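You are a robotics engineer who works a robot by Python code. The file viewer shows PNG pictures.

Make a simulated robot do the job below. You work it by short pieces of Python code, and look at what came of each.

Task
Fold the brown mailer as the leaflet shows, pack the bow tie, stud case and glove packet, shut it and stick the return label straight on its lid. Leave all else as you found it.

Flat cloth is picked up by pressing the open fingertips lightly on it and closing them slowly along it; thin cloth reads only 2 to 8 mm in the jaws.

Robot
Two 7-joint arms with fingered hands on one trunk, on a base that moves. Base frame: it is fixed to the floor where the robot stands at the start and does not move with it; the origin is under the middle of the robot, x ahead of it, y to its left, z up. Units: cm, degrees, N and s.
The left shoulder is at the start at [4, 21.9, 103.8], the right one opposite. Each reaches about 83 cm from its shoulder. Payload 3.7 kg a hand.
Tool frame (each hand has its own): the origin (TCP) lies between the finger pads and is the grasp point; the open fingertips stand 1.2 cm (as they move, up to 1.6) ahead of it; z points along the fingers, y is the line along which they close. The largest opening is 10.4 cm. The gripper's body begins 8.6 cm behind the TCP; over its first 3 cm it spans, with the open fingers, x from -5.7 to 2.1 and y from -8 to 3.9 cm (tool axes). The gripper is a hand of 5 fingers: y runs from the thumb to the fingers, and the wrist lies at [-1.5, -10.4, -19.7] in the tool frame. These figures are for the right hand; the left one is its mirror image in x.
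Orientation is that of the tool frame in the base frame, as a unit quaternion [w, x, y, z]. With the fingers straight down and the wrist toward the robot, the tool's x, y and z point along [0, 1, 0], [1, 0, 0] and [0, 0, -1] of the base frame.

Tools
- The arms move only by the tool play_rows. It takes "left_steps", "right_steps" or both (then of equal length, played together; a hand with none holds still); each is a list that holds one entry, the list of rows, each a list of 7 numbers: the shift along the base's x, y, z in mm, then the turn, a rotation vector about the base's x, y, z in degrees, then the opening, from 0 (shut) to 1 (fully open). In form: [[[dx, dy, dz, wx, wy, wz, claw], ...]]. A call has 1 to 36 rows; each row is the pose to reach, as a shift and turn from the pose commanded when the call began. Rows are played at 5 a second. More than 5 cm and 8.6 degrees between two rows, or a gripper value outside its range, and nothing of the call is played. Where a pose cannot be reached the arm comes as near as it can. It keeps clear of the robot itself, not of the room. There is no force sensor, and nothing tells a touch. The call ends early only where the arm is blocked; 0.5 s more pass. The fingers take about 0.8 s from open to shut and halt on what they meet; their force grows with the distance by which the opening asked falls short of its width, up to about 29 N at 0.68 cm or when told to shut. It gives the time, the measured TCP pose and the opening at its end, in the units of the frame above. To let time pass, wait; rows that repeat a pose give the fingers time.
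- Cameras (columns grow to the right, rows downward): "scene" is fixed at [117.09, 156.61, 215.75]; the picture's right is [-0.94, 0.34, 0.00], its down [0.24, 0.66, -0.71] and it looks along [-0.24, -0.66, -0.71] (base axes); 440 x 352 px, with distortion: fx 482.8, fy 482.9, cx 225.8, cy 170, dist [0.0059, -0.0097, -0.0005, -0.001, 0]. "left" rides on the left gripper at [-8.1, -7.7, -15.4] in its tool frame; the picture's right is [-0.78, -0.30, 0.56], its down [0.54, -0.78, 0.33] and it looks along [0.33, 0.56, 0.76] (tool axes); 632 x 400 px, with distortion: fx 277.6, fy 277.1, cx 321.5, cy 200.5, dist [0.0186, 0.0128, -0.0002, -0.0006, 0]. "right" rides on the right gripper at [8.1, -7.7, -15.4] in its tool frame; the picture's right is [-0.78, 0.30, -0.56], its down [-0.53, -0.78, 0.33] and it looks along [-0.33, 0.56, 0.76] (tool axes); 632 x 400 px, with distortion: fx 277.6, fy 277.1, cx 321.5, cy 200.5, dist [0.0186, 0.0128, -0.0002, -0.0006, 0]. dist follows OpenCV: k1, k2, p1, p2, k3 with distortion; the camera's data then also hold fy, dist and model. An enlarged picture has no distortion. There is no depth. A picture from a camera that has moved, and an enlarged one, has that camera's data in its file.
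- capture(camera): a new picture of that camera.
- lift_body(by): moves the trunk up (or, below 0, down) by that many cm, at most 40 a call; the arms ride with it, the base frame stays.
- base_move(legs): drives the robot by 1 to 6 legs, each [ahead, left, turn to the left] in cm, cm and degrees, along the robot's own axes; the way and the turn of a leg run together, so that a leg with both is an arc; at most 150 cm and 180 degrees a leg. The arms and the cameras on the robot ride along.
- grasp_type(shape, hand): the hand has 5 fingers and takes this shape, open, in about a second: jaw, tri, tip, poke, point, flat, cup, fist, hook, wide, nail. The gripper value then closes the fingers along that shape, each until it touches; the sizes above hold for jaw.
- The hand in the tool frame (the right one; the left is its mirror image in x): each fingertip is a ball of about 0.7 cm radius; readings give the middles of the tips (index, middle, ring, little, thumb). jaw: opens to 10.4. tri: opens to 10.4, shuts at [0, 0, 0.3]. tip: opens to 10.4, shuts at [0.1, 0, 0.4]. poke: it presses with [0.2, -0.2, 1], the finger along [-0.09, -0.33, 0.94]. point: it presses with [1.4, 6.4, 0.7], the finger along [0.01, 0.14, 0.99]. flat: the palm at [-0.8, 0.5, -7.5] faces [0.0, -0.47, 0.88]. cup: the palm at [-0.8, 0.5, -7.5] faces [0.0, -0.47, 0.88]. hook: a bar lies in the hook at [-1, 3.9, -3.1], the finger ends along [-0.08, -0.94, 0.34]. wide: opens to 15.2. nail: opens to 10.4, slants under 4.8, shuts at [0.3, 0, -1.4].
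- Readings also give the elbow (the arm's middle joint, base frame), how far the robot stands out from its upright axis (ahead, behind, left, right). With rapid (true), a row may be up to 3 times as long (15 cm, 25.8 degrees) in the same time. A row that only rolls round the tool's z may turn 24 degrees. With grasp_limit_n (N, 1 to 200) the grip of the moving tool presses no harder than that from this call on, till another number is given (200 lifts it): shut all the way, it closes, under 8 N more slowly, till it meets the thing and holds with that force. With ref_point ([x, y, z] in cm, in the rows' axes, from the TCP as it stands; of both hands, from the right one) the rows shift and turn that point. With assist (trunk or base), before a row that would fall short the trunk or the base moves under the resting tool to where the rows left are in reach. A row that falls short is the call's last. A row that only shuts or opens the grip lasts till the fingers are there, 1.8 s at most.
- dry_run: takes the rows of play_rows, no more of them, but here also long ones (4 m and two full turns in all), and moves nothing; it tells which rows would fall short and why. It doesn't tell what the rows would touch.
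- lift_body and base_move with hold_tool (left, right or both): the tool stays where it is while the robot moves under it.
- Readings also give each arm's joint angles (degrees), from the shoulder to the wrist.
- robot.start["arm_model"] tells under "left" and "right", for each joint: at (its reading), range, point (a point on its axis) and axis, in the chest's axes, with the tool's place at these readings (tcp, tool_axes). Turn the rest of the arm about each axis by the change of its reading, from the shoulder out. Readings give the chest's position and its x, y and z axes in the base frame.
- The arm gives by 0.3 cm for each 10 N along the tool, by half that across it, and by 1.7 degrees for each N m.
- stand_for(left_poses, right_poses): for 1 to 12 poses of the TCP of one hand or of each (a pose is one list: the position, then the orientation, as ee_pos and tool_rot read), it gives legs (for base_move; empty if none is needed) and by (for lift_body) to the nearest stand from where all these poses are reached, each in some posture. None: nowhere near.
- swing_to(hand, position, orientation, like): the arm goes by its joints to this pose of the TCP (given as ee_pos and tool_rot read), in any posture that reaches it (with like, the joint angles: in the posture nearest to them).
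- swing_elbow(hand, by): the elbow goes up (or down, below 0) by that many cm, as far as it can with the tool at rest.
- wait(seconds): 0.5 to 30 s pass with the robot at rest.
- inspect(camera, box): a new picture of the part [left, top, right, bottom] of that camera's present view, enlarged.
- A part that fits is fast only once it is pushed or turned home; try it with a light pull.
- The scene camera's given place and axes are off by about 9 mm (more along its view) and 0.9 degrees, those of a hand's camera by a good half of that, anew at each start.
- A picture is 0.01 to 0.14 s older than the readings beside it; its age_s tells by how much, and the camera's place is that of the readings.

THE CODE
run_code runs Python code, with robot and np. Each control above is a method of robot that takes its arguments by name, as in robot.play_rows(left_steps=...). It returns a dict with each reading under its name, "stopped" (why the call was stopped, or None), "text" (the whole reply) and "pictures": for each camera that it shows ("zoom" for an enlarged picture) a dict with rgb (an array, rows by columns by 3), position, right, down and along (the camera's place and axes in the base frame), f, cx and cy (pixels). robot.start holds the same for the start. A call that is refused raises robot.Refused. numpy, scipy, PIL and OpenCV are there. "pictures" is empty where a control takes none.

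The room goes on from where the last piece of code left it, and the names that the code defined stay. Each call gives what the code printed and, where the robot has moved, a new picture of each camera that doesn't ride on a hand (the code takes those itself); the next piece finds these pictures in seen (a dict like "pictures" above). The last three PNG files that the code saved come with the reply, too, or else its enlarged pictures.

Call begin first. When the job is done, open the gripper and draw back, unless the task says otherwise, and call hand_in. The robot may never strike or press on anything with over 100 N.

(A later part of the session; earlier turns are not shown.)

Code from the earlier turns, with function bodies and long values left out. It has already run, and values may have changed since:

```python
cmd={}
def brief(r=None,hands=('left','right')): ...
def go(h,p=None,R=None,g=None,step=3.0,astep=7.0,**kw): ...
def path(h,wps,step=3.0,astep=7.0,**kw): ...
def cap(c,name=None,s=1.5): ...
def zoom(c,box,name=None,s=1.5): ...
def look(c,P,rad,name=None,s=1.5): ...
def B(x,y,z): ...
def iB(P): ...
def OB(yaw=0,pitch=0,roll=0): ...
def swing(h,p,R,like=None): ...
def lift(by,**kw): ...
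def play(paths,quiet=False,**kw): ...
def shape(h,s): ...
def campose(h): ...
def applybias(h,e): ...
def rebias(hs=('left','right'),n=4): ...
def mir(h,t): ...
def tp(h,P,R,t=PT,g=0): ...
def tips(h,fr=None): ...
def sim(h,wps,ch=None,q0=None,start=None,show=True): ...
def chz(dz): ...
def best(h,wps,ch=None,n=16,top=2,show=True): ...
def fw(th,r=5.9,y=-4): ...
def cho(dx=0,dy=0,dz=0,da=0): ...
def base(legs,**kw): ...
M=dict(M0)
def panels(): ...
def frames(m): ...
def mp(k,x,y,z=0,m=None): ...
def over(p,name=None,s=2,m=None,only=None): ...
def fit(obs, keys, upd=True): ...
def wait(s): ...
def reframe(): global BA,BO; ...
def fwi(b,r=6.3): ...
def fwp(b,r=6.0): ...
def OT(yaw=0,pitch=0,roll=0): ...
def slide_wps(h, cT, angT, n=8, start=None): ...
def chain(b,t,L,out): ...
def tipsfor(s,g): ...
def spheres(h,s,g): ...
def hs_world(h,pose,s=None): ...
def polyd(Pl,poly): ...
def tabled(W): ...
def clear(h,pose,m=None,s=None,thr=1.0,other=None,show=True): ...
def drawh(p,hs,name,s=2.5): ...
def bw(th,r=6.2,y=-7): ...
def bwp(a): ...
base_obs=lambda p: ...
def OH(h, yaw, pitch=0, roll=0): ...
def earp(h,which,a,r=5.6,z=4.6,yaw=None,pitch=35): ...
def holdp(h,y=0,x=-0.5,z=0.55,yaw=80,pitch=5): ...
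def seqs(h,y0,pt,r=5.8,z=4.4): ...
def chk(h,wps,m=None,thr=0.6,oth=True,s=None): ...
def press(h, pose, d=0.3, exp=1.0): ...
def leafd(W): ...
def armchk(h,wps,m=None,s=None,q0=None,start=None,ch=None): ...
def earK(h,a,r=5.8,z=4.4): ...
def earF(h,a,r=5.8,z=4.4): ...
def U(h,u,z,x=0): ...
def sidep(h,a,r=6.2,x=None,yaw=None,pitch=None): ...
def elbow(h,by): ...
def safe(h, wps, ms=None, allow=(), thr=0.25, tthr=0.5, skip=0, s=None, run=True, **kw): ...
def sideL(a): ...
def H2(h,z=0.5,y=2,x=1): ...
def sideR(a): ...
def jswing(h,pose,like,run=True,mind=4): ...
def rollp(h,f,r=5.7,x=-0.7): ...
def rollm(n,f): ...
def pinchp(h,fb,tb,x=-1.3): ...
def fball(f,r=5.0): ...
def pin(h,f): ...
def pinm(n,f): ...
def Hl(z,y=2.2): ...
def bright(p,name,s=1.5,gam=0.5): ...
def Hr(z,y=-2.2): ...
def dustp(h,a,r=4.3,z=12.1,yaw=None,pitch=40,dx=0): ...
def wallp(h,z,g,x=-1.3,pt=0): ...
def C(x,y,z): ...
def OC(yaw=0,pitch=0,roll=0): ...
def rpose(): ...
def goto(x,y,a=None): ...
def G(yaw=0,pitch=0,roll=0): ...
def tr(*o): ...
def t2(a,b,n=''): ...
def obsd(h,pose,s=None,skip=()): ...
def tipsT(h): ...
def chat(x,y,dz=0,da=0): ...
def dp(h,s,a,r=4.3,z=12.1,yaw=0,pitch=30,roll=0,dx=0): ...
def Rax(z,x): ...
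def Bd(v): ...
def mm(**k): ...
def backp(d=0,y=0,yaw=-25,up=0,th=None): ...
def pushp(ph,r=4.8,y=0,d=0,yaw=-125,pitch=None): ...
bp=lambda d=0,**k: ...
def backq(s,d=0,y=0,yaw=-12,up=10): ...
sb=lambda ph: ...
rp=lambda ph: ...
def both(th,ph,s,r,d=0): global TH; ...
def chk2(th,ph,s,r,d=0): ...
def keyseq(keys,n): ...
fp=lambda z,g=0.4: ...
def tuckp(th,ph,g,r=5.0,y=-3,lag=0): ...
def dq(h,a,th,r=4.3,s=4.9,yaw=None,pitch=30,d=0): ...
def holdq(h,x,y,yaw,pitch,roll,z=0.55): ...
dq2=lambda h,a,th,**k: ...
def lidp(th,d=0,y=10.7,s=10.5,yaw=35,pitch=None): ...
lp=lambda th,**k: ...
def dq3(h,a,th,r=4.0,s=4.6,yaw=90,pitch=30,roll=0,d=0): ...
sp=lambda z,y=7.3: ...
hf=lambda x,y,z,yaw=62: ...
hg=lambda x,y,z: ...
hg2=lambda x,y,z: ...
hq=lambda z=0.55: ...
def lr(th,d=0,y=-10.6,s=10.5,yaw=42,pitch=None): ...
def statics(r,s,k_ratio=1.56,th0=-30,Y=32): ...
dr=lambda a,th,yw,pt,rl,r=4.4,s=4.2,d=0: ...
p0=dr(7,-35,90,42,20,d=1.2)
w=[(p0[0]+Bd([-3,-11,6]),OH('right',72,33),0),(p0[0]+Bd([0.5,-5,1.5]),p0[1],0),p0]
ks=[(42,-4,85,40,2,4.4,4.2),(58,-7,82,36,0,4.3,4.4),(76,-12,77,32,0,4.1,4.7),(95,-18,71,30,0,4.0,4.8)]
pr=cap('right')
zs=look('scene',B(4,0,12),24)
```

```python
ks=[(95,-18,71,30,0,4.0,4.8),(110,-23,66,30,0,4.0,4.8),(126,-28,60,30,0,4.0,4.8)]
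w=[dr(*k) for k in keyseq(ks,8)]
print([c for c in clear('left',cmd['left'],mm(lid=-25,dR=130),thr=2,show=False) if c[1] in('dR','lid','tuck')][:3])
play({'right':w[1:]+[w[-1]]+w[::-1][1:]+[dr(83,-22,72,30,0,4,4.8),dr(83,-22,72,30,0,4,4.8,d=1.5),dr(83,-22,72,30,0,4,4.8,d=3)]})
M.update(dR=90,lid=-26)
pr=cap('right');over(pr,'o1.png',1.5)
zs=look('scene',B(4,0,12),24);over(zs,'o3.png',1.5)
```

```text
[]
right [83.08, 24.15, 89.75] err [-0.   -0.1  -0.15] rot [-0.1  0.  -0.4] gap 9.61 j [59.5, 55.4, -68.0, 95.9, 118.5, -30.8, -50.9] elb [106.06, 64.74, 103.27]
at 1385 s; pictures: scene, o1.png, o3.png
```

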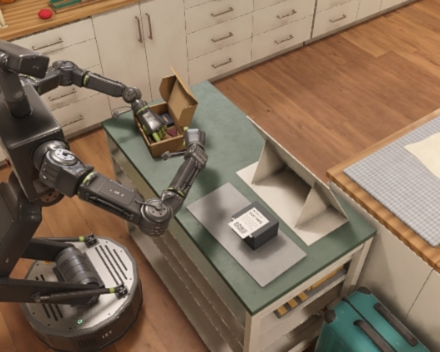

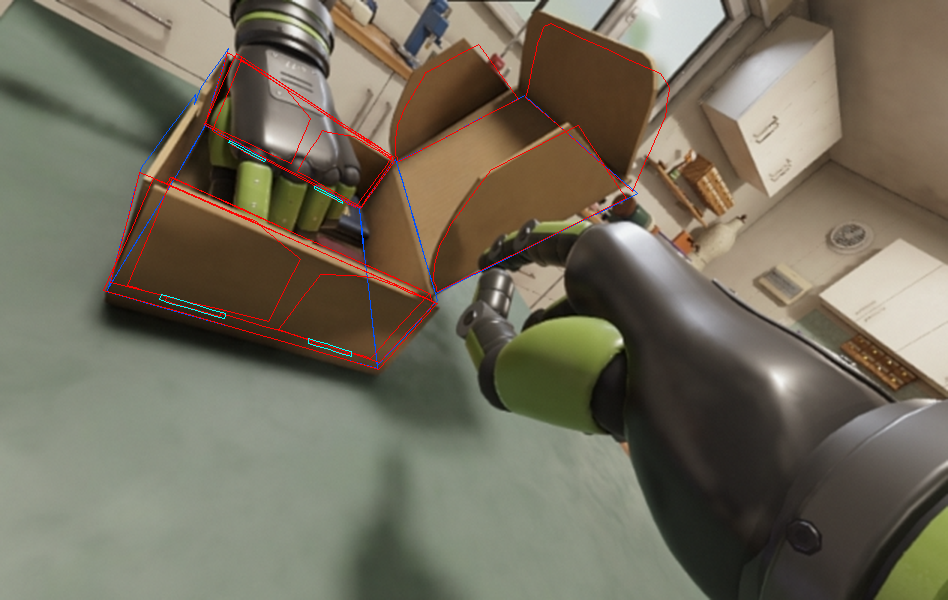

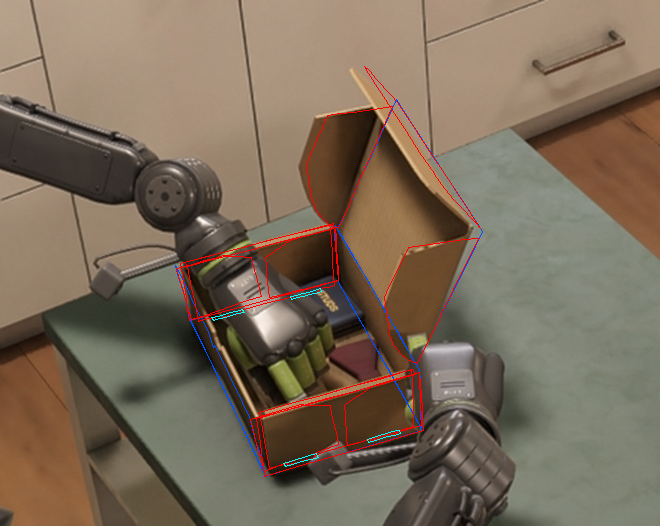

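```python
M.update(x=0.1,y=-0.1,yaw=0.1,lid=-21)
fit([(pr,1.5,378,374,'base',7.65,-11.95),(pr,1.5,105,302,'base',-7.65,-11.95),(pr,1.5,438,303,'sR',7.65,-18.95),(pr,1.5,625,181,'tuck',29.3,-10.35),(pr,1.5,570,122,'dR',26.5,-17),(pr,1.5,480,179,'dR',21.1,-17),(pr,1.5,521,89,'tuck',29.3,10.35),(pr,1.5,466,38,'dL',26.5,17),(pr,1.5,413,72,'dL',21.1,17),(pr,1.5,538,12,'tuck',35.3,9.8),(zs,1.5,267,474,'base',-7.65,-11.95),(zs,1.5,471,229,'tuck',29.3,-10.35),(zs,1.5,408,248,'dR',26.5,-17),(zs,1.5,386,298,'dR',21.1,-17),(zs,1.5,316,116,'dL',26.5,17),(zs,1.5,299,165,'dL',21.1,17),(zs,1.5,352,69,'tuck',35.3,9.8),(zs,1.5,176,267,'F',-14.7,11.55)],['x','y','yaw','lid','tuck','dL','dR']);reframe()
over(pr,'o1.png',1.5);over(zs,'o3.png',1.5)
for th in (10,20,30,35,40):
    print(th,[c for c in clear('left',cmd['left'],mm(lid=th),thr=2.5,show=False) if c[1] in('dR','dL','lid','tuck')][:3])
```

```text
{'x': -0.02, 'y': -0.16, 'yaw': 1.04, 'lid': -22.54, 'tuck': 57.67, 'dL': 89.1, 'dR': 87.71} res [ 3. -3.  1. -4.  2.  1.  7. -0.  3. -1.  5. -7.  1. -2.  3. -3.  5. -4. -2.  2.  1.  5.  2. -2. -6.  3. -4.  5. -1.  0. -1.  1. -0. -2. -2.  1.]
B at T [19.9  -5.77 80.  ] ang -188.68897101627437
10 [(2.2, 'dL', 'wrist')]
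20 [(0.2, 'dL', 'wrist')]
30 [(-1.1, 'dL', 'wrist'), (0.2, 'tuck', 'wrist'), (2.4, 'dL', 'flange')]
35 [(-1.3, 'dL', 'wrist'), (-1.2, 'tuck', 'wrist'), (2.0, 'dL', 'flange')]
40 [(-2.5, 'tuck', 'wrist'), (-1.2, 'dL', 'wrist'), (1.4, 'lid', 'wrist')]
at 1385 s; pictures: o1.png, o3.png
```

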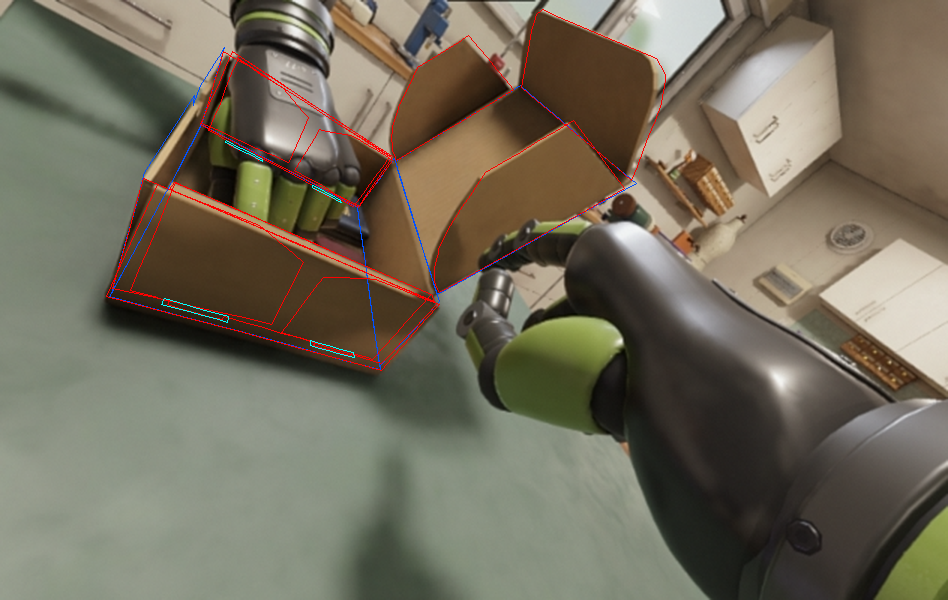

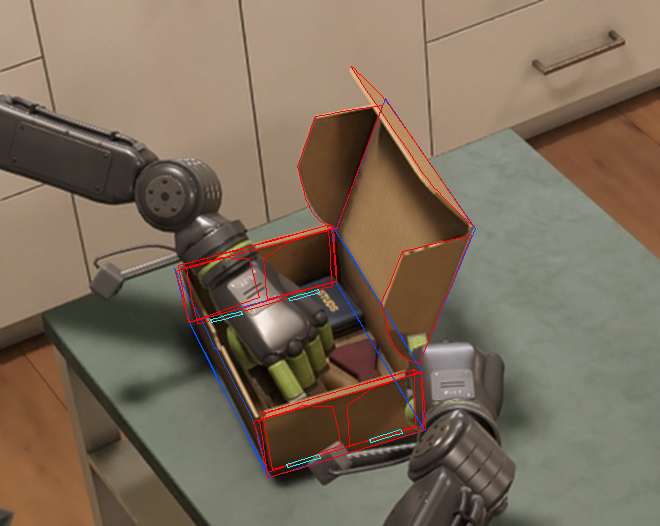

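```python
def tk(th,ph,r=4.2,y=1.5,d=0,yaw=30,pitch=None):
    m=mm(lid=th,tuck=ph);P=mp('tuck',29.3+r,y,-0.88-d,m)
    return tp('left',P,OH('left',yaw,np.interp(th+ph,[35,90,170],[-5,8,36]) if pitch is None else pitch))
def lk(th,s=3.2,y=-1.0,d=0,yaw=78,pitch=8):
    m=mm(lid=th);P=mp('lid',14.6+s,y,-0.88-d,m);return tp('right',P,OH('right',yaw,pitch))
KC=[(-22.5,57.7),(0,69),(25,73),(56,73),(58,102),(74,102)]
for th,ph in KC:
    m=mm(lid=th,tuck=ph);r=4.2 if ph<90 else 3.6
    print(th,ph,clear('left',tk(th,ph,r),m,thr=1.2,other=(lk(max(th,56)),),show=False)[:4])
for th in (56,74,90):
    print(th,clear('right',lk(th),mm(lid=th,tuck=90),thr=1.5,show=False)[:4])
for rx,ry in ((74,0),(78,0),(78,6)):
    ch=chat(rx,ry);print(rx,ry)
    sim('left',[tk(th,ph) for th,ph in KC],ch=ch,q0=[90,40,-70,100,60,-80,30],start=list(tk(*KC[0])))
    sim('right',[lk(56),lk(90)],ch=ch)
```

```text
-22.5 57.7 [(-0.0, 'tuck', 'idxTIP'), (0.5, 'tuck', 'idx2'), (0.8, 'tuck', 'mid1'), (0.9, 'tuck', 'thumbTIP')]
0 69 [(-0.0, 'tuck', 'idxTIP'), (0.6, 'tuck', 'idx2')]
25 73 [(-0.0, 'tuck', 'idxTIP'), (0.6, 'tuck', 'idx2')]
56 73 [(0.0, 'tuck', 'idxTIP'), (0.6, 'tuck', 'idx2')]
58 102 [(0.0, 'tuck', 'idxTIP'), (0.4, 'tuck', 'idx2')]
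74 102 [(0.0, 'tuck', 'idxTIP'), (0.2, 'F', 'idxTIP'), (0.3, 'tuck', 'idx2'), (0.6, 'F', 'idx2')]
56 [(0.0, 'lid', 'idxTIP'), (0.5, 'lid', 'idx2'), (0.9, 'lid', 'thumb2'), (1.3, 'lid', 'thumbTIP')]
74 [(-0.0, 'lid', 'idxTIP'), (0.6, 'lid', 'idx2')]
90 [(-0.0, 'lid', 'idxTIP'), (0.6, 'lid', 'idx2')]
74 0
[ 94.  22. -70.  61.  83. -79.  -1.] e 0.0 m 36 elb [ 41. -32. 116.] wr [ 18. -17. 126.]
[ 89.  40. -69.  94.  81. -71.  15.] e 0.0 m 44 elb [ 45. -41. 113.] wr [ 27. -20. 123.]
[ 81.  54. -69. 118.  71. -60.  27.] e 0.0 m 26 elb [ 51. -47. 110.] wr [ 36. -22. 117.]
[ 58.  67. -69. 134.  41. -41.  40.] e 0.0 m 10 elb [ 58. -50. 106.] wr [ 44. -25. 106.]
[ 40.  65. -63. 129.  16. -26.  51.] e 0.0 m 15 elb [ 61. -50. 102.] wr [ 44. -26.  99.]
[ 24.  61. -55. 124.  -0. -19.  56.] e 0.0 m 20 elb [ 63. -49.  98.] wr [ 45. -26.  94.]
[ 72.  25. -68.  71.  92. -58. -32.] e 0.0 m 48 elb [ 41.  33. 104.] wr [ 19.  15. 107.]
[ 69.  26. -67.  74.  89. -57. -31.] e 0.0 m 49 elb [ 42.  34. 103.] wr [ 20.  15. 105.]
78 0
[ 96.  13. -68.  41.  83. -78. -12.] e 0.0 m 36 elb [ 43. -28. 117.] wr [ 18. -17. 126.]
[ 89.  34. -68.  83.  81. -71.   8.] e 0.0 m 44 elb [ 47. -39. 113.] wr [ 27. -20. 123.]
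[ 80.  49. -68. 109.  73. -60.  20.] e 0.0 m 35 elb [ 53. -45. 110.] wr [ 36. -22. 117.]
[ 58.  62. -67. 125.  48. -40.  33.] e 0.0 m 19 elb [ 60. -49. 105.] wr [ 44. -25. 106.]
[ 43.  60. -61. 121.  27. -25.  40.] e 0.0 m 23 elb [ 62. -49. 101.] wr [ 44. -26.  99.]
[ 29.  57. -55. 117.  14. -17.  43.] e 0.0 m 27 elb [ 65. -48.  97.] wr [ 45. -26.  94.]
[ 73.  18. -64.  56.  93. -61. -42.] e 0.0 m 41 elb [ 44.  30. 104.] wr [ 19.  15. 107.]
[ 70.  19. -63.  59.  91. -60. -40.] e 0.0 m 42 elb [ 45.  30. 103.] wr [ 20.  15. 105.]
78 6
[ 95.  19. -68.  42.  85. -79. -17.] e 0.0 m 36 elb [ 44. -25. 116.] wr [ 18. -17. 126.]
[ 88.  41. -66.  82.  85. -72.   1.] e 0.0 m 43 elb [ 50. -36. 113.] wr [ 27. -20. 123.]
[ 77.  57. -64. 108.  80. -59.  10.] e 0.0 m 36 elb [ 56. -42. 109.] wr [ 36. -22. 117.]
[ 55.  72. -64. 123.  62. -32.  18.] e 0.0 m 21 elb [ 65. -45. 107.] wr [ 44. -25. 106.]
[ 41.  70. -60. 118.  45. -14.  25.] e 0.0 m 26 elb [ 66. -45. 104.] wr [ 44. -26.  99.]
[ 26.  66. -52. 114.  33.  -7.  28.] e 0.0 m 30 elb [ 67. -44. 100.] wr [ 45. -26.  94.]
[ 75.  10. -67.  51.  92. -58. -39.] e 0.0 m 33 elb [ 43.  31. 105.] wr [ 19.  15. 107.]
[ 72.  12. -67.  55.  89. -57. -37.] e 0.0 m 35 elb [ 43.  32. 104.] wr [ 20.  15. 105.]
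at 1385 s; pictures: none, as the robot has not moved
```

```python
p,R_,g=cmd['right'];safe('right',[(p+Bd([3,-9,6]),R_,0)])
p,R_,g=cmd['left']
path('left',[(p+Bd([0,0.3,2]),R_,0),(p+Bd([0,1.5,6.5]),R_,0),(p+Bd([-5,5,13]),R_,0)],step=1.5)
p,R_,g=cmd['left']
safe('left',[(p+Bd([-3,5,12]),OH('left',45,5),0)])
goto(77,-1,181)
rebias(n=2)
print(brief())
a=tk(-22.5,57.7,d=3.0)
w=[(a[0]+np.array([0,0,5])+Bd([-5,2,0]),a[1],0),(a[0]+np.array([0,0,3]),a[1],0),a]
sim('left',w)
safe('left',w)
vr=(B(6,-27,12),OH('right',75,30),0)
safe('right',[vr])
rebias(n=2)
pr=cap('right');over(pr,'o1.png',1.5)
pl=cap('left');over(pl,'o2.png',1.5)
zs=look('scene',B(4,0,12),24);over(zs,'o3.png',1.5)
```

```text
right [79.3, 32.93, 95.85] err [ 0.04 -0.01 -0.05] rot [-0.1  0.  -0.4] gap 9.61 j [62.0, 61.8, -59.4, 87.4, 129.5, -47.1, -59.4] elb [107.64, 67.62, 105.8]
left [98.05, 3.74, 92.32] err [0.12 0.07 0.26] rot [-0.  -0.  -0.1] gap 9.62 j [77.1, 56.3, -79.8, 110.8, 109.1, -46.2, -46.7] elb [128.33, -26.72, 108.34]
left [101.43, -0.95, 104.17] err [0.05 0.08 0.11] rot [ 0.  -0.2 -0.2] gap 9.62 j [96.2, 63.0, -76.8, 119.5, 99.3, -62.8, 3.8] elb [131.64, -28.0, 115.26]
None [145.11, 22.45, -165.0] T: [ 76.83  -0.99 113.  ] [59.5, 36.3, 56.2, 56.1]
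(array([76.83, -0.99]), np.float64(-179.04791374907893))
bias left [ 0.07  0.18 -0.04 -0.05  0.1   0.  ]
bias right [-0.09 -0.05 -0.05  0.01  0.05 -0.01]
left [108.2, -3.07, 104.24] err [0.11 0.09 0.01] rot [-0.   0.1  0. ] gap 9.62 j [96.1, 63.0, -76.7, 119.6, 99.2, -62.8, 3.9] elb [138.36, -30.29, 115.11]
right [85.77, 30.52, 95.77] err [-0.12  0.    0.05] rot [ 0.   0.1 -0. ] gap 9.61 j [61.3, 61.6, -59.3, 87.2, 129.6, -46.9, -60.0] elb [113.98, 65.1, 106.24]
None
[104.  19. -76.  50.  92. -81.  -7.] e 0.0 m 34 elb [ 44. -32. 121.] wr [ 20. -19. 132.]
[105.  -0. -72.  14.  89. -79. -24.] e 0.0 m 12 elb [ 43. -21. 122.] wr [ 15. -17. 130.]
[100.   5. -71.  27.  86. -77. -18.] e 0.0 m 25 elb [ 42. -24. 119.] wr [ 15. -17. 127.]
left [81.34, -2.65, 106.8] err [-0.05 -0.14 -0.06] rot [-0.  -0.1 -0.3] gap 9.62 j [101.6, 5.7, -78.3, 26.3, 93.9, -75.5, -18.8] elb [117.43, -8.79, 119.77]
right [82.23, 30.64, 92.04] err [-0.    0.09  0.04] rot [-0.5 -0.1  0.1] gap 9.61 j [60.8, 52.0, -57.2, 69.1, 132.2, -57.9, -72.2] elb [111.22, 61.14, 103.78]
bias left [-0.13 -0.22  0.06 -0.01 -0.11 -0.33]
bias right [-0.08  0.04  0.16 -0.37 -0.08 -0.02]
at 1402 s; pictures: scene, o1.png, o2.png, o3.png
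```

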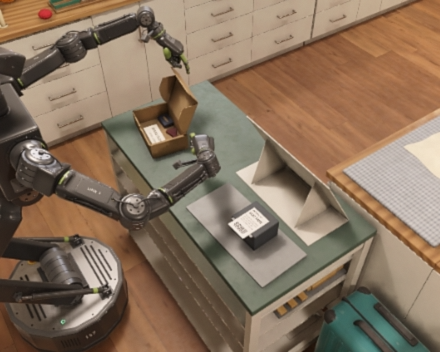

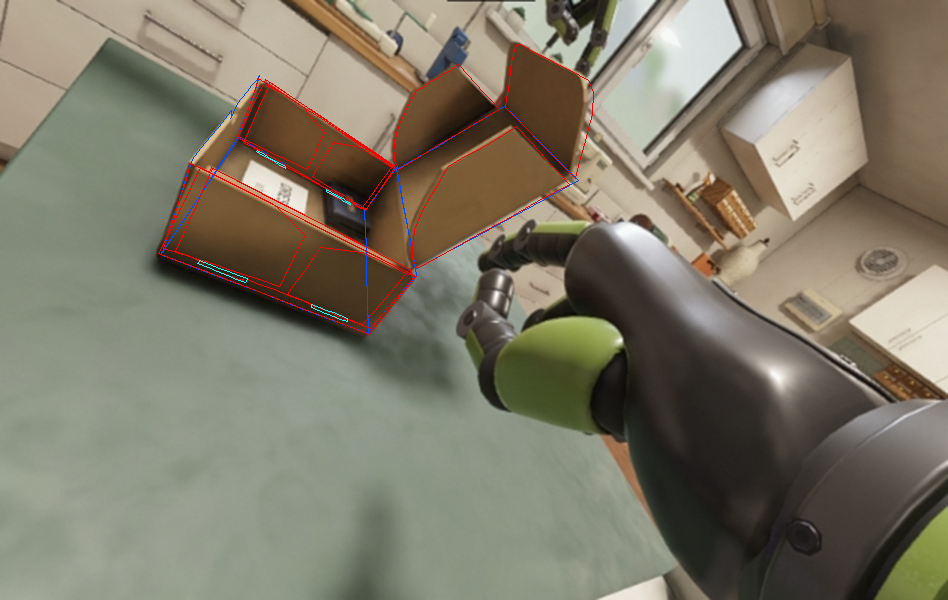

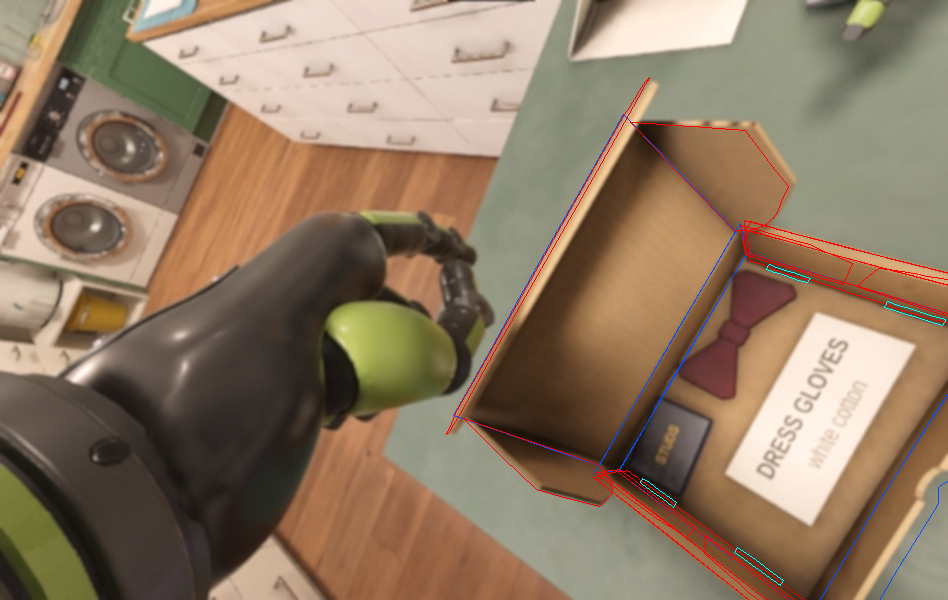

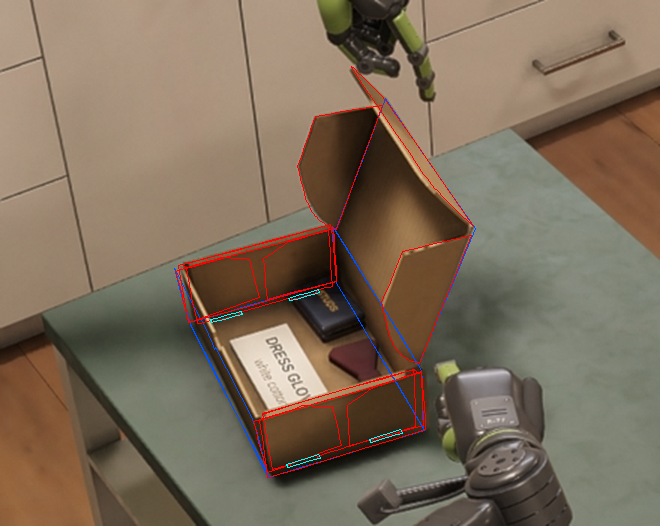

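```python
M.update(x=0.01,y=0.01,yaw=0.01)
ob=[(pr,1.5,160,254,'base',-7.65,-11.95),(pr,1.5,368,335,'base',7.65,-11.95),(pr,1.5,193,163,'F',-14.7,-11.55),(pr,1.5,262,80,'F',-14.7,11.55),(pr,1.5,514,127,'dR',26.5,-17),(pr,1.5,441,166,'dR',21.1,-17),(pr,1.5,460,65,'dL',26.5,17),(pr,1.5,573,178,'tuck',29.3,-10.35),(pr,1.5,518,42,'tuck',35.3,9.8),
(pl,1.5,755,124,'dR',26.5,-17),(pl,1.5,795,180,'dR',21.1,-17),(pl,1.5,634,121,'tuck',29.3,-10.35),(pl,1.5,466,418,'tuck',29.3,10.35),(pl,1.5,543,486,'dL',26.5,17),(pl,1.5,605,500,'dL',21.1,17),(pl,1.5,926,484,'F',-14.3,0),(pl,1.5,746,224,'sR',7.65,-18.95),
(zs,1.5,184,267,'F',-14.7,11.55),(zs,1.5,256,415,'F',-14.7,-11.55),(zs,1.5,269,475,'base',-7.65,-11.95),(zs,1.5,424,431,'base',7.65,-11.95),(zs,1.5,404,252,'dR',26.5,-17),(zs,1.5,384,305,'dR',21.1,-17),(zs,1.5,316,116,'dL',26.5,17),(zs,1.5,298,165,'dL',21.1,17),(zs,1.5,470,229,'tuck',29.3,-10.35)]
fit(ob,['x','y','yaw','lid','tuck','dL','dR','F']);reframe()
z4=look('left',B(3,-11,10),9,'z4.png')
z5=look('scene',B(-7,0,6),14,'z5.png')
```

```text
{'x': 0.01, 'y': 0.07, 'yaw': -0.48, 'lid': -21.19, 'tuck': 53.32, 'dL': 92.93, 'dR': 83.94, 'F': 88.8} res [-3. -1.  1. -0.  7. -1.  4. -1.  0. -1.  5.  2. -2. -1.  1. -4. -1.  3.  2.  1.  2.  3. -8. -1. -7. -7.  0. -0. -1.  2.  5.  1. -1. -4. -4. -1.  1.  2. -2.
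  3.  1. -0. -4.  3. -3.  2. -1.  3.  0.  4. -1. -2.]
B at T [19.88 -5.83 80.  ] ang -189.17123997172388
at 1402 s; pictures: z4.png, z5.png
```

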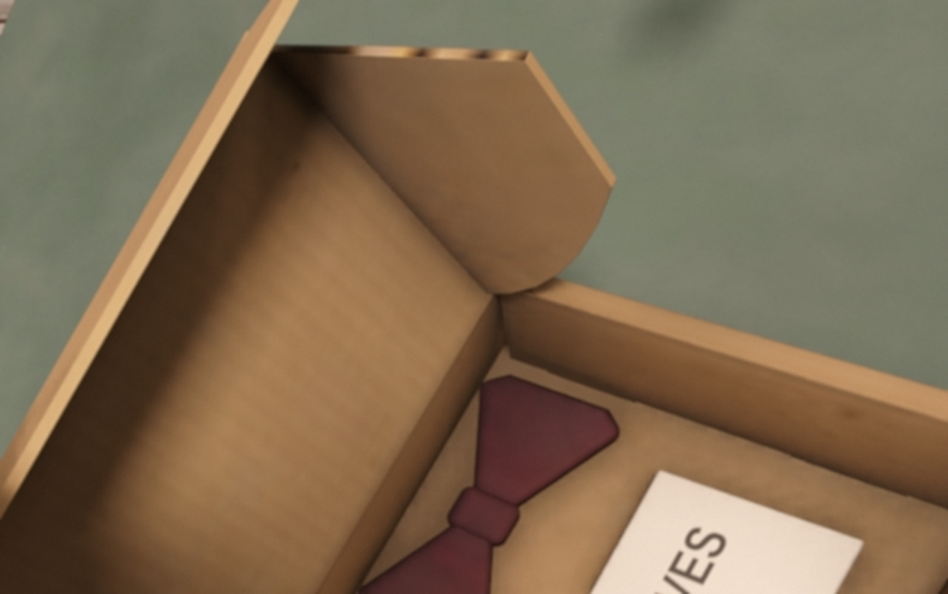

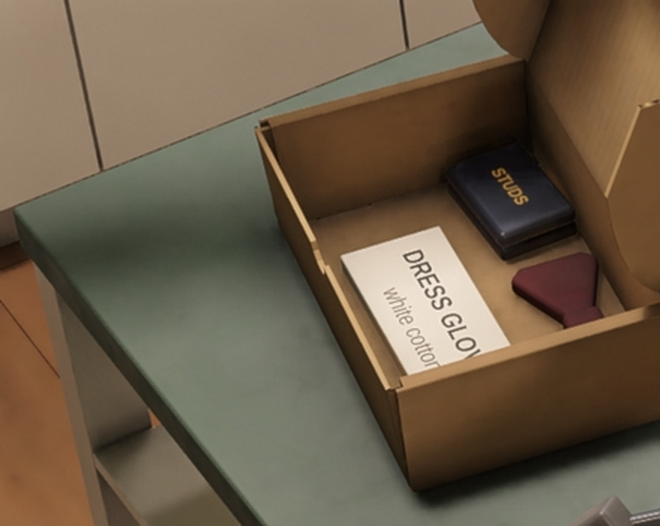

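```python
tk2=lambda th,ph,**k:tk(th,ph,yaw=26,**k)
go('left',*tk2(-21,54,d=1.0),step=1)
w=[tk2(th,ph) for th,ph in keyseq([(-21,54),(-10,61),(0,66),(10,69),(22,70)],19)]
play({'left':w})
M.update(lid=21,tuck=69)
pr=cap('right');over(pr,'o1.png',1.5)
z4=look('right',B(5,-11,8),7,'z4.png')
zs=look('scene',B(2,0,12),20);over(zs,'o3.png',1.5)
```

```text
left [83.55, -2.04, 105.84] err [ 0.13 -0.07 -0.09] rot [-0.  -0.2  0.4] gap 9.62 j [101.5, 15.0, -84.1, 47.3, 93.6, -72.1, -2.7] elb [118.88, -13.83, 119.46]
left [97.81, -0.56, 100.85] err [ 0.09  0.18 -0.07] rot [-0.   0.1  0.3] gap 0.0 j [95.7, 48.5, -86.5, 111.0, 72.9, -55.6, 33.3] elb [130.95, -26.93, 115.82]
at 1408 s; pictures: scene, o1.png, z4.png, o3.png
```

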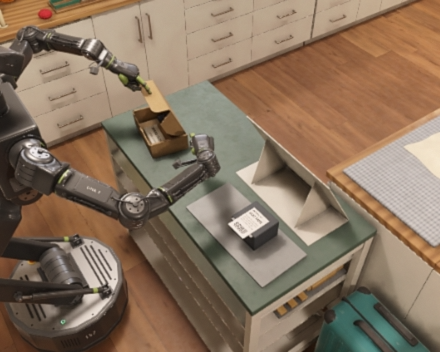

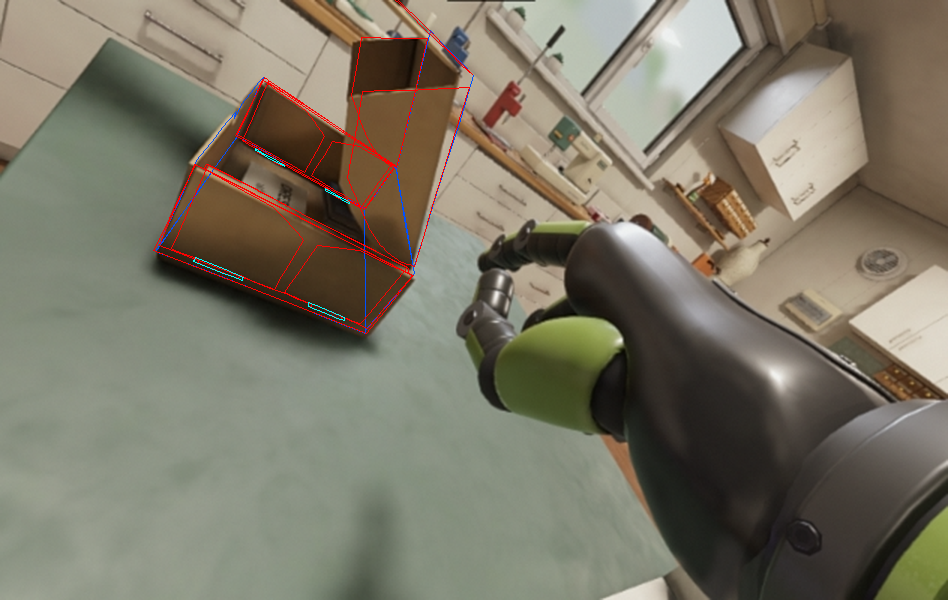

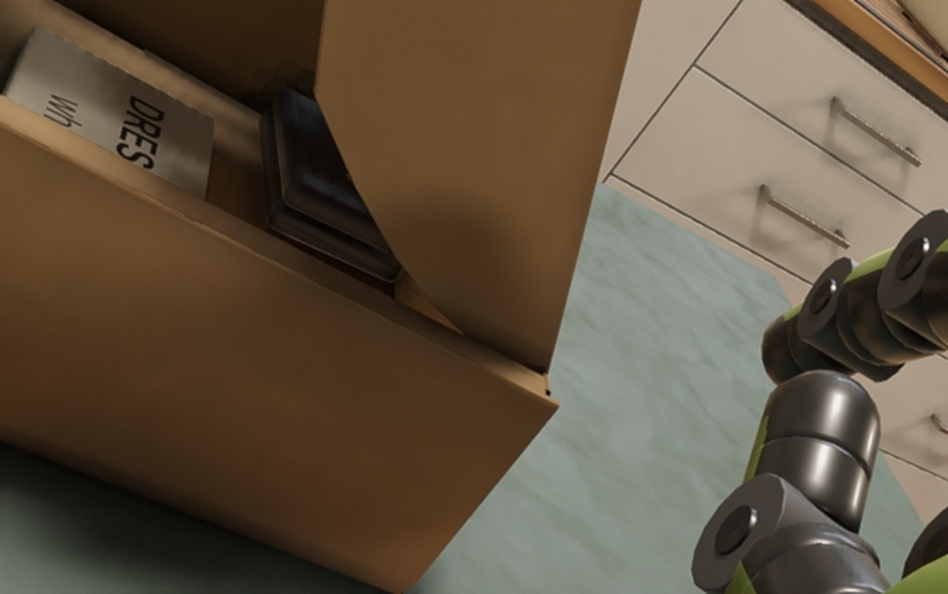

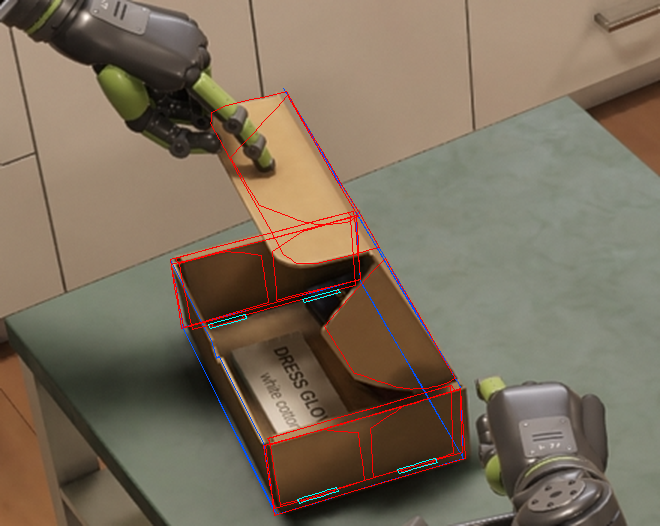

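```python
w=[tk2(th,ph) for th,ph in keyseq([(22,70),(46,71)],12)[1:]]
play({'left':w})
M.update(lid=45,tuck=70,dR=87)
pr=cap('right');over(pr,'o1.png',1.5)
pl=cap('left');over(pl,'o2.png',1.5)
zs=look('scene',B(2,0,12),20);over(zs,'o3.png',1.5)
```

```text
left [102.9, -0.11, 94.75] err [ 0.28  0.12 -0.1 ] rot [-0.1 -0.2  0.4] gap 9.6 j [82.6, 59.1, -87.3, 127.6, 47.4, -46.4, 48.2] elb [136.28, -29.59, 110.89]
at 1411 s; pictures: scene, o1.png, o2.png, o3.png
```

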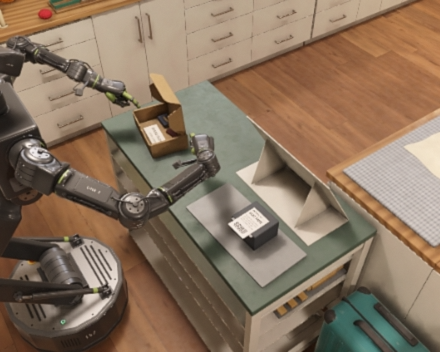

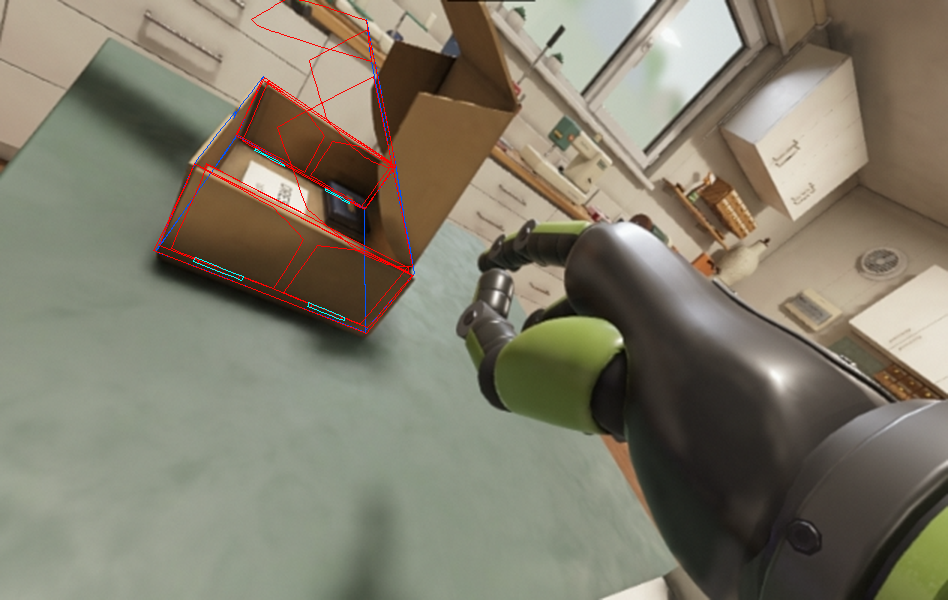

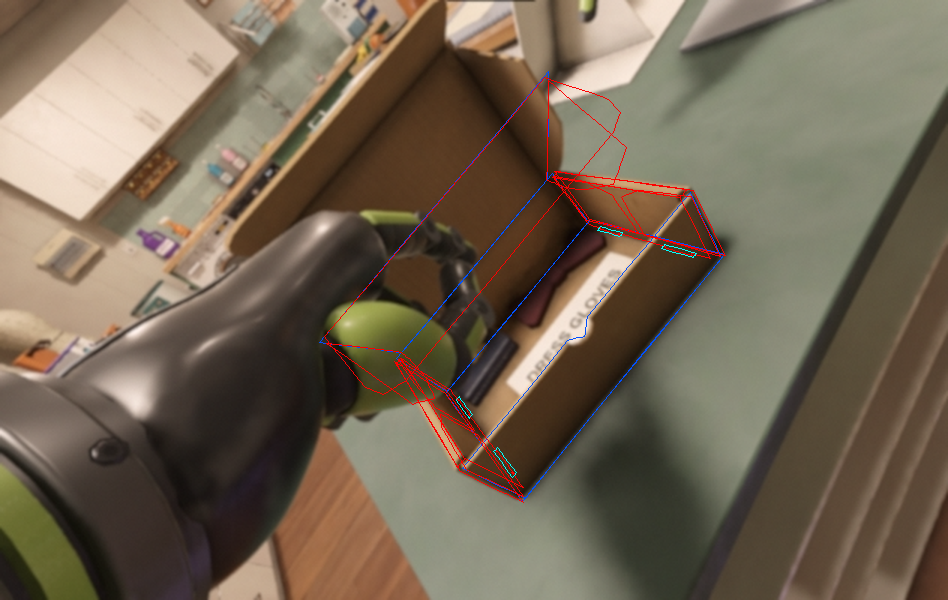

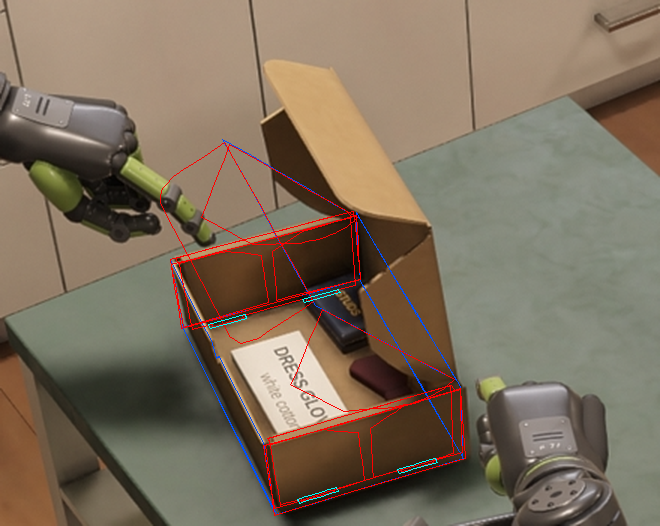

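```python
M.update(x=0.01,y=0.01,yaw=0.01,lid=5,tuck=58)
ob=[(pr,1.5,159,254,'base',-7.65,-11.95),(pr,1.5,367,335,'base',7.65,-11.95),(pr,1.5,193,163,'F',-14.7,-11.55),(pr,1.5,420,93,'dR',26.5,-17),(pr,1.5,397,42,'dL',26.5,17),(pr,1.5,373,86,'dL',21.1,17),(pr,1.5,517,109,'tuck',29.3,-10.35),
(pl,1.5,524,60,'dR',26.5,-17),(pl,1.5,562,121,'dR',21.1,-17),(pl,1.5,446,44,'tuck',29.3,-10.35),(pl,1.5,689,194,'F',-14.7,-11.55),(pl,1.5,461,466,'F',-14.7,11.55),(pl,1.5,524,500,'base',-7.65,11.95),(pl,1.5,725,254,'base',-7.65,-11.95),(pl,1.5,231,245,'tuck',35.3,9.8),
(zs,1.5,361,290,'dR',26.5,-17),(zs,1.5,369,341,'dR',21.1,-17),(zs,1.5,263,124,'dL',26.5,17),(zs,1.5,269,182,'dL',21.1,17),(zs,1.5,428,222,'tuck',29.3,-10.35),(zs,1.5,331,69,'tuck',29.3,10.35),(zs,1.5,267,64,'tuck',35.3,9.8)]
fit(ob,['x','y','yaw','lid','tuck','dL','dR','F']);reframe()
th0,ph0=M['lid'],M['tuck']
p,R_,g=cmd['left']
a=tk2(th0,ph0,r=2.3,d=3.5)
safe('left',[(p+Bd([-4,0,3]),R_,0),(p+Bd([-3,0,12]),a[1],0),a,tk2(th0,ph0,r=2.3,d=1)])
ks=[(th0,ph0),(18,ph0+6),(32,ph0+9)]
play({'left':[tk2(th,ph,r=2.3) for th,ph in keyseq(ks,14)]})
M.update(lid=31,tuck=ph0+9)
pr=cap('right');over(pr,'o1.png',1.5)
z4=look('right',B(4,-11,8),7,'z4.png')
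zs=look('scene',B(2,0,12),20);over(zs,'o3.png',1.5)
```

```text
{'x': 0.14, 'y': -0.06, 'yaw': 0.02, 'lid': 6.21, 'tuck': 60.34, 'dL': 90.95, 'dR': 84.18, 'F': 87.88} res [-4. -1.  1.  0.  3. -2.  3. -2.  1. -4.  0.  2.  6. -5. -1.  1. -1.  4. -0. -0.  2. -2.  2.  1. -2.  1.  0. -1. -3.  3. -1.  2.  2.  7. -2.  0.  5. -2.  2.
  4.  2.  3. -3.  0.]
B at T [19.75 -5.75 80.  ] ang -189.15353500754136
left [91.02, -1.46, 104.37] err [ 0.22 -0.16  0.06] rot [0.1 0.1 0.1] gap 9.6 j [99.8, 35.3, -84.8, 86.1, 86.1, -63.3, 17.7] elb [125.45, -22.64, 117.43]
left [98.15, -0.66, 99.06] err [ 0.11 -0.03 -0.03] rot [0.2 0.5 0.4] gap 0.02 j [90.1, 51.2, -85.3, 114.9, 64.7, -51.5, 36.8] elb [132.29, -27.84, 114.12]
at 1418 s; pictures: scene, o1.png, z4.png, o3.png
```

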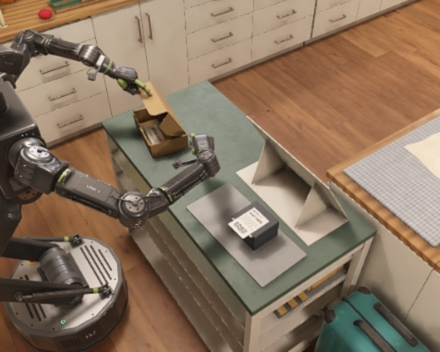

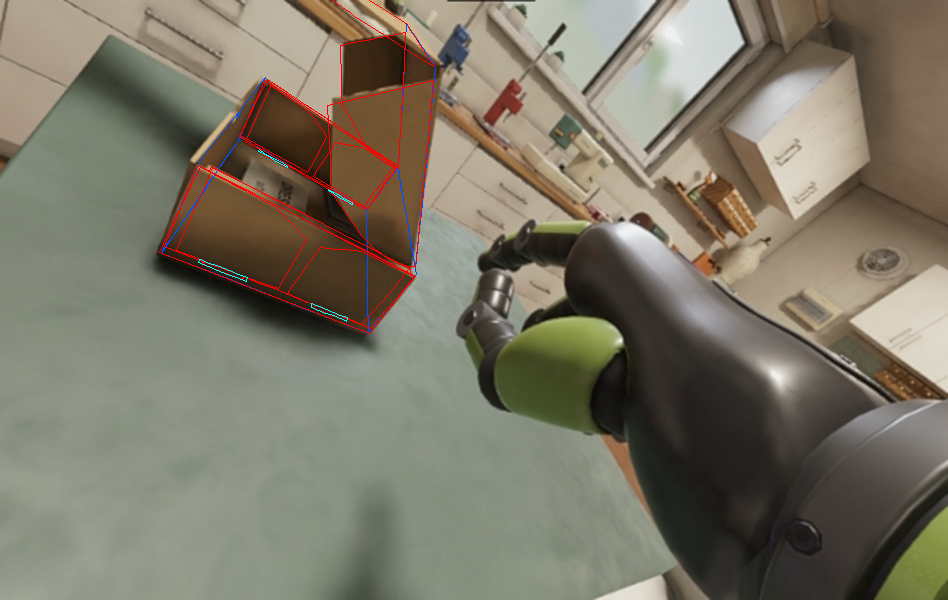

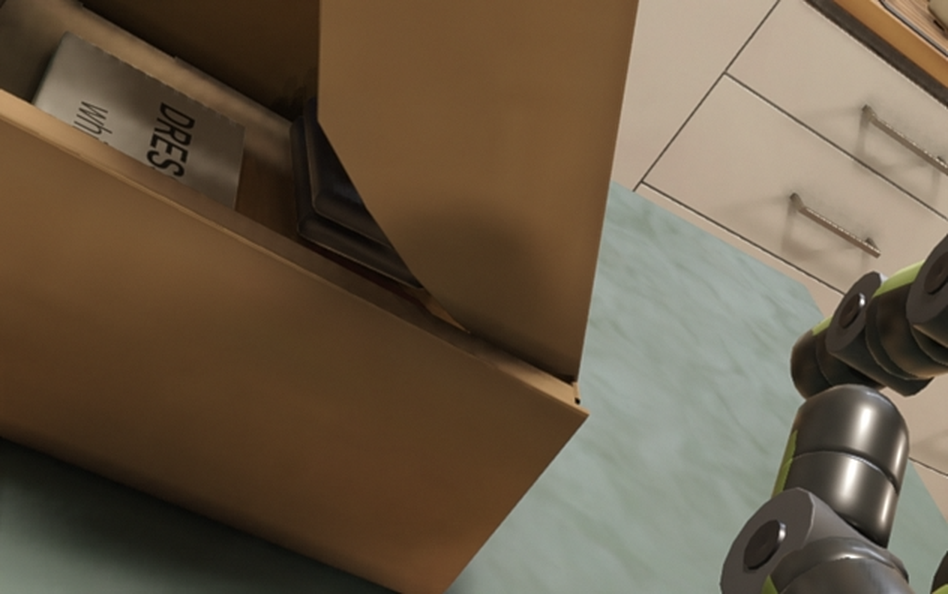

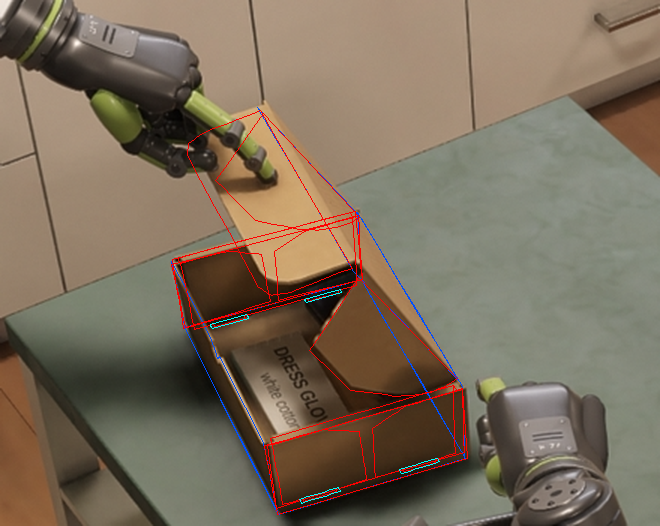

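```python
M.update(lid=29)
a=lk(29,s=8.5,d=2.5,yaw=85,pitch=12)
w=[(a[0]+Bd([1,-10,3]),a[1],0),a,lk(29,s=8.5,d=0.3,yaw=85,pitch=12)]
sim('right',w)
safe('right',w)
rebias('right',2)
ks=[(31,69,2.3,8.5,85,12),(43,68,2.6,6,82,10),(56,66,3.0,3.8,78,8)]
sq=keyseq(ks,15)
for k in ks: print(clear('left',tk2(k[0],k[1],r=k[2]),mm(lid=k[0],tuck=k[1]),thr=0.6,other=(lk(k[0],s=k[3],yaw=k[4],pitch=k[5]),),show=False))
play({'left':[tk2(th,ph,r=r) for th,ph,r,s,yw,pt in sq],'right':[lk(th,s=s,yaw=yw,pitch=pt) for th,ph,r,s,yw,pt in sq]})
M.update(lid=54,tuck=66,dR=88)
pr=cap('right');over(pr,'o1.png',1.5)
pl=cap('left');over(pl,'o2.png',1.5)
zs=look('scene',B(0,0,10),20);over(zs,'o3.png',1.5)
```

```text
[ 78.  27. -56.  50. 104. -77. -58.] e 0.0 m 38 elb [ 44.  34. 109.] wr [ 16.  27. 115.]
[ 75.  16. -54.  48.  96. -71. -53.] e 0.0 m 39 elb [ 42.  28. 107.] wr [ 15.  17. 112.]
[ 72.  19. -54.  57.  94. -69. -49.] e 0.0 m 42 elb [ 43.  29. 105.] wr [ 17.  17. 111.]
right [84.15, 10.94, 93.99] err [-0.1  -0.01 -0.04] rot [0.4 0.2 0.1] gap 9.61 j [80.3, 22.9, -74.2, 56.9, 111.7, -60.5, -51.2] elb [104.17, 45.34, 109.16]
bias right [-0.03  0.01 -0.13  0.41  0.13  0.26]
[(-0.0, 'tuck', 'idxTIP')]
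[(0.0, 'tuck', 'idxTIP')]
[(0.0, 'tuck', 'idxTIP'), (0.6, 'tuck', 'idx2')]
left [103.19, -0.26, 93.29] err [ 0.24 -0.14  0.32] rot [ 0.1 -0.   0.5] gap 9.58 j [75.5, 60.1, -85.3, 128.4, 39.3, -44.1, 50.6] elb [136.84, -29.46, 109.59]
right [84.94, 11.12, 89.33] err [ 0.21 -0.    0.03] rot [-0.2 -0.2 -0.3] gap 9.61 j [77.2, 25.1, -78.2, 64.1, 103.5, -52.5, -38.9] elb [104.28, 46.54, 107.5]
at 1426 s; pictures: scene, o1.png, o2.png, o3.png
```

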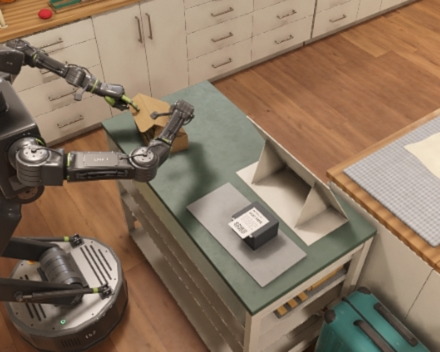

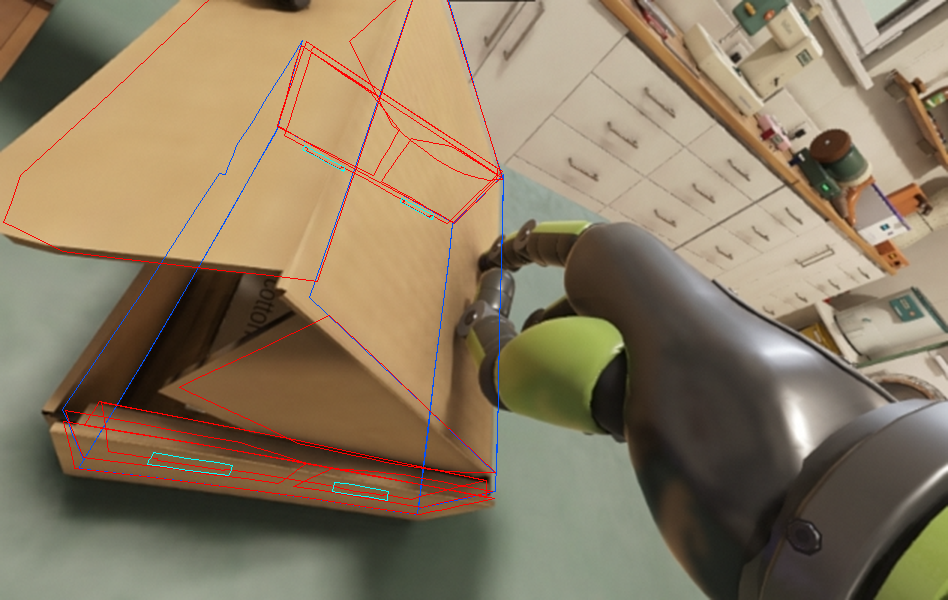

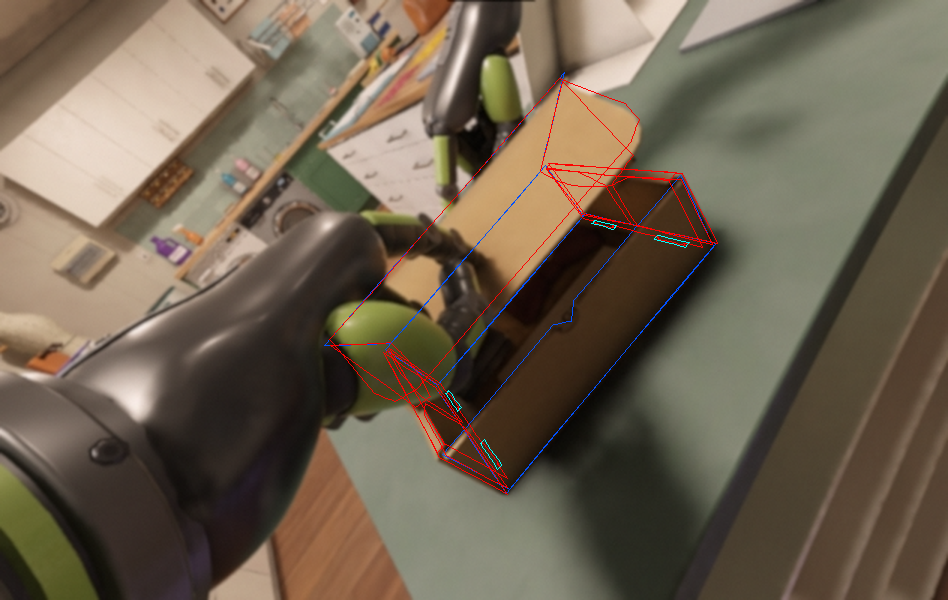

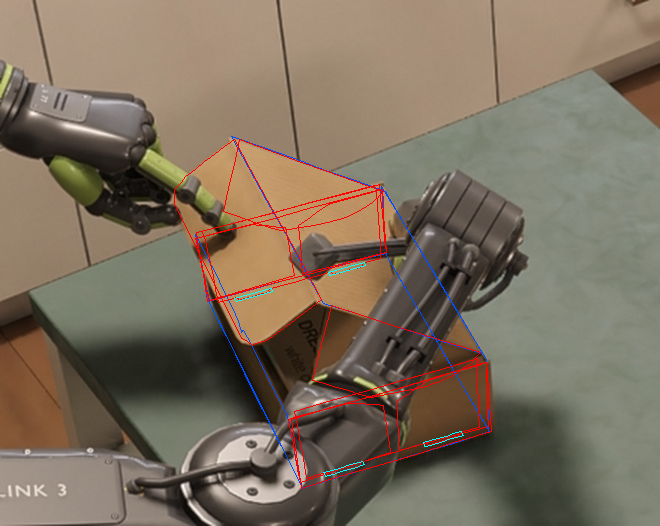

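```python
ks=[(56,66,3.0,3.8),(56,80,3.5,3.4),(57,106,3.8,3.2)]
sq=keyseq(ks,14)
play({'left':[tk2(th,ph,r=r,y=1.0) for th,ph,r,s in sq],'right':[lk(th,s=s) for th,ph,r,s in sq]})
M.update(lid=56,tuck=102)
pr=cap('right');over(pr,'o1.png',1.5)
pl=cap('left');over(pl,'o2.png',1.5)
zs=look('scene',B(-3,0,9),16);over(zs,'o3.png',1.5)
```

```text
left [101.64, 0.45, 88.78] err [ 0.22 -0.11 -0.01] rot [0.1 0.1 0.3] gap 9.58 j [52.4, 59.8, -77.3, 124.9, 1.3, -30.8, 68.4] elb [140.24, -28.96, 103.41]
right [84.34, 11.07, 89.04] err [ 0.05 -0.01  0.13] rot [-0.4 -0.2 -0.5] gap 0.01 j [78.0, 24.4, -80.1, 61.9, 105.9, -51.5, -40.7] elb [104.62, 46.09, 107.96]
at 1429 s; pictures: scene, o1.png, o2.png, o3.png
```

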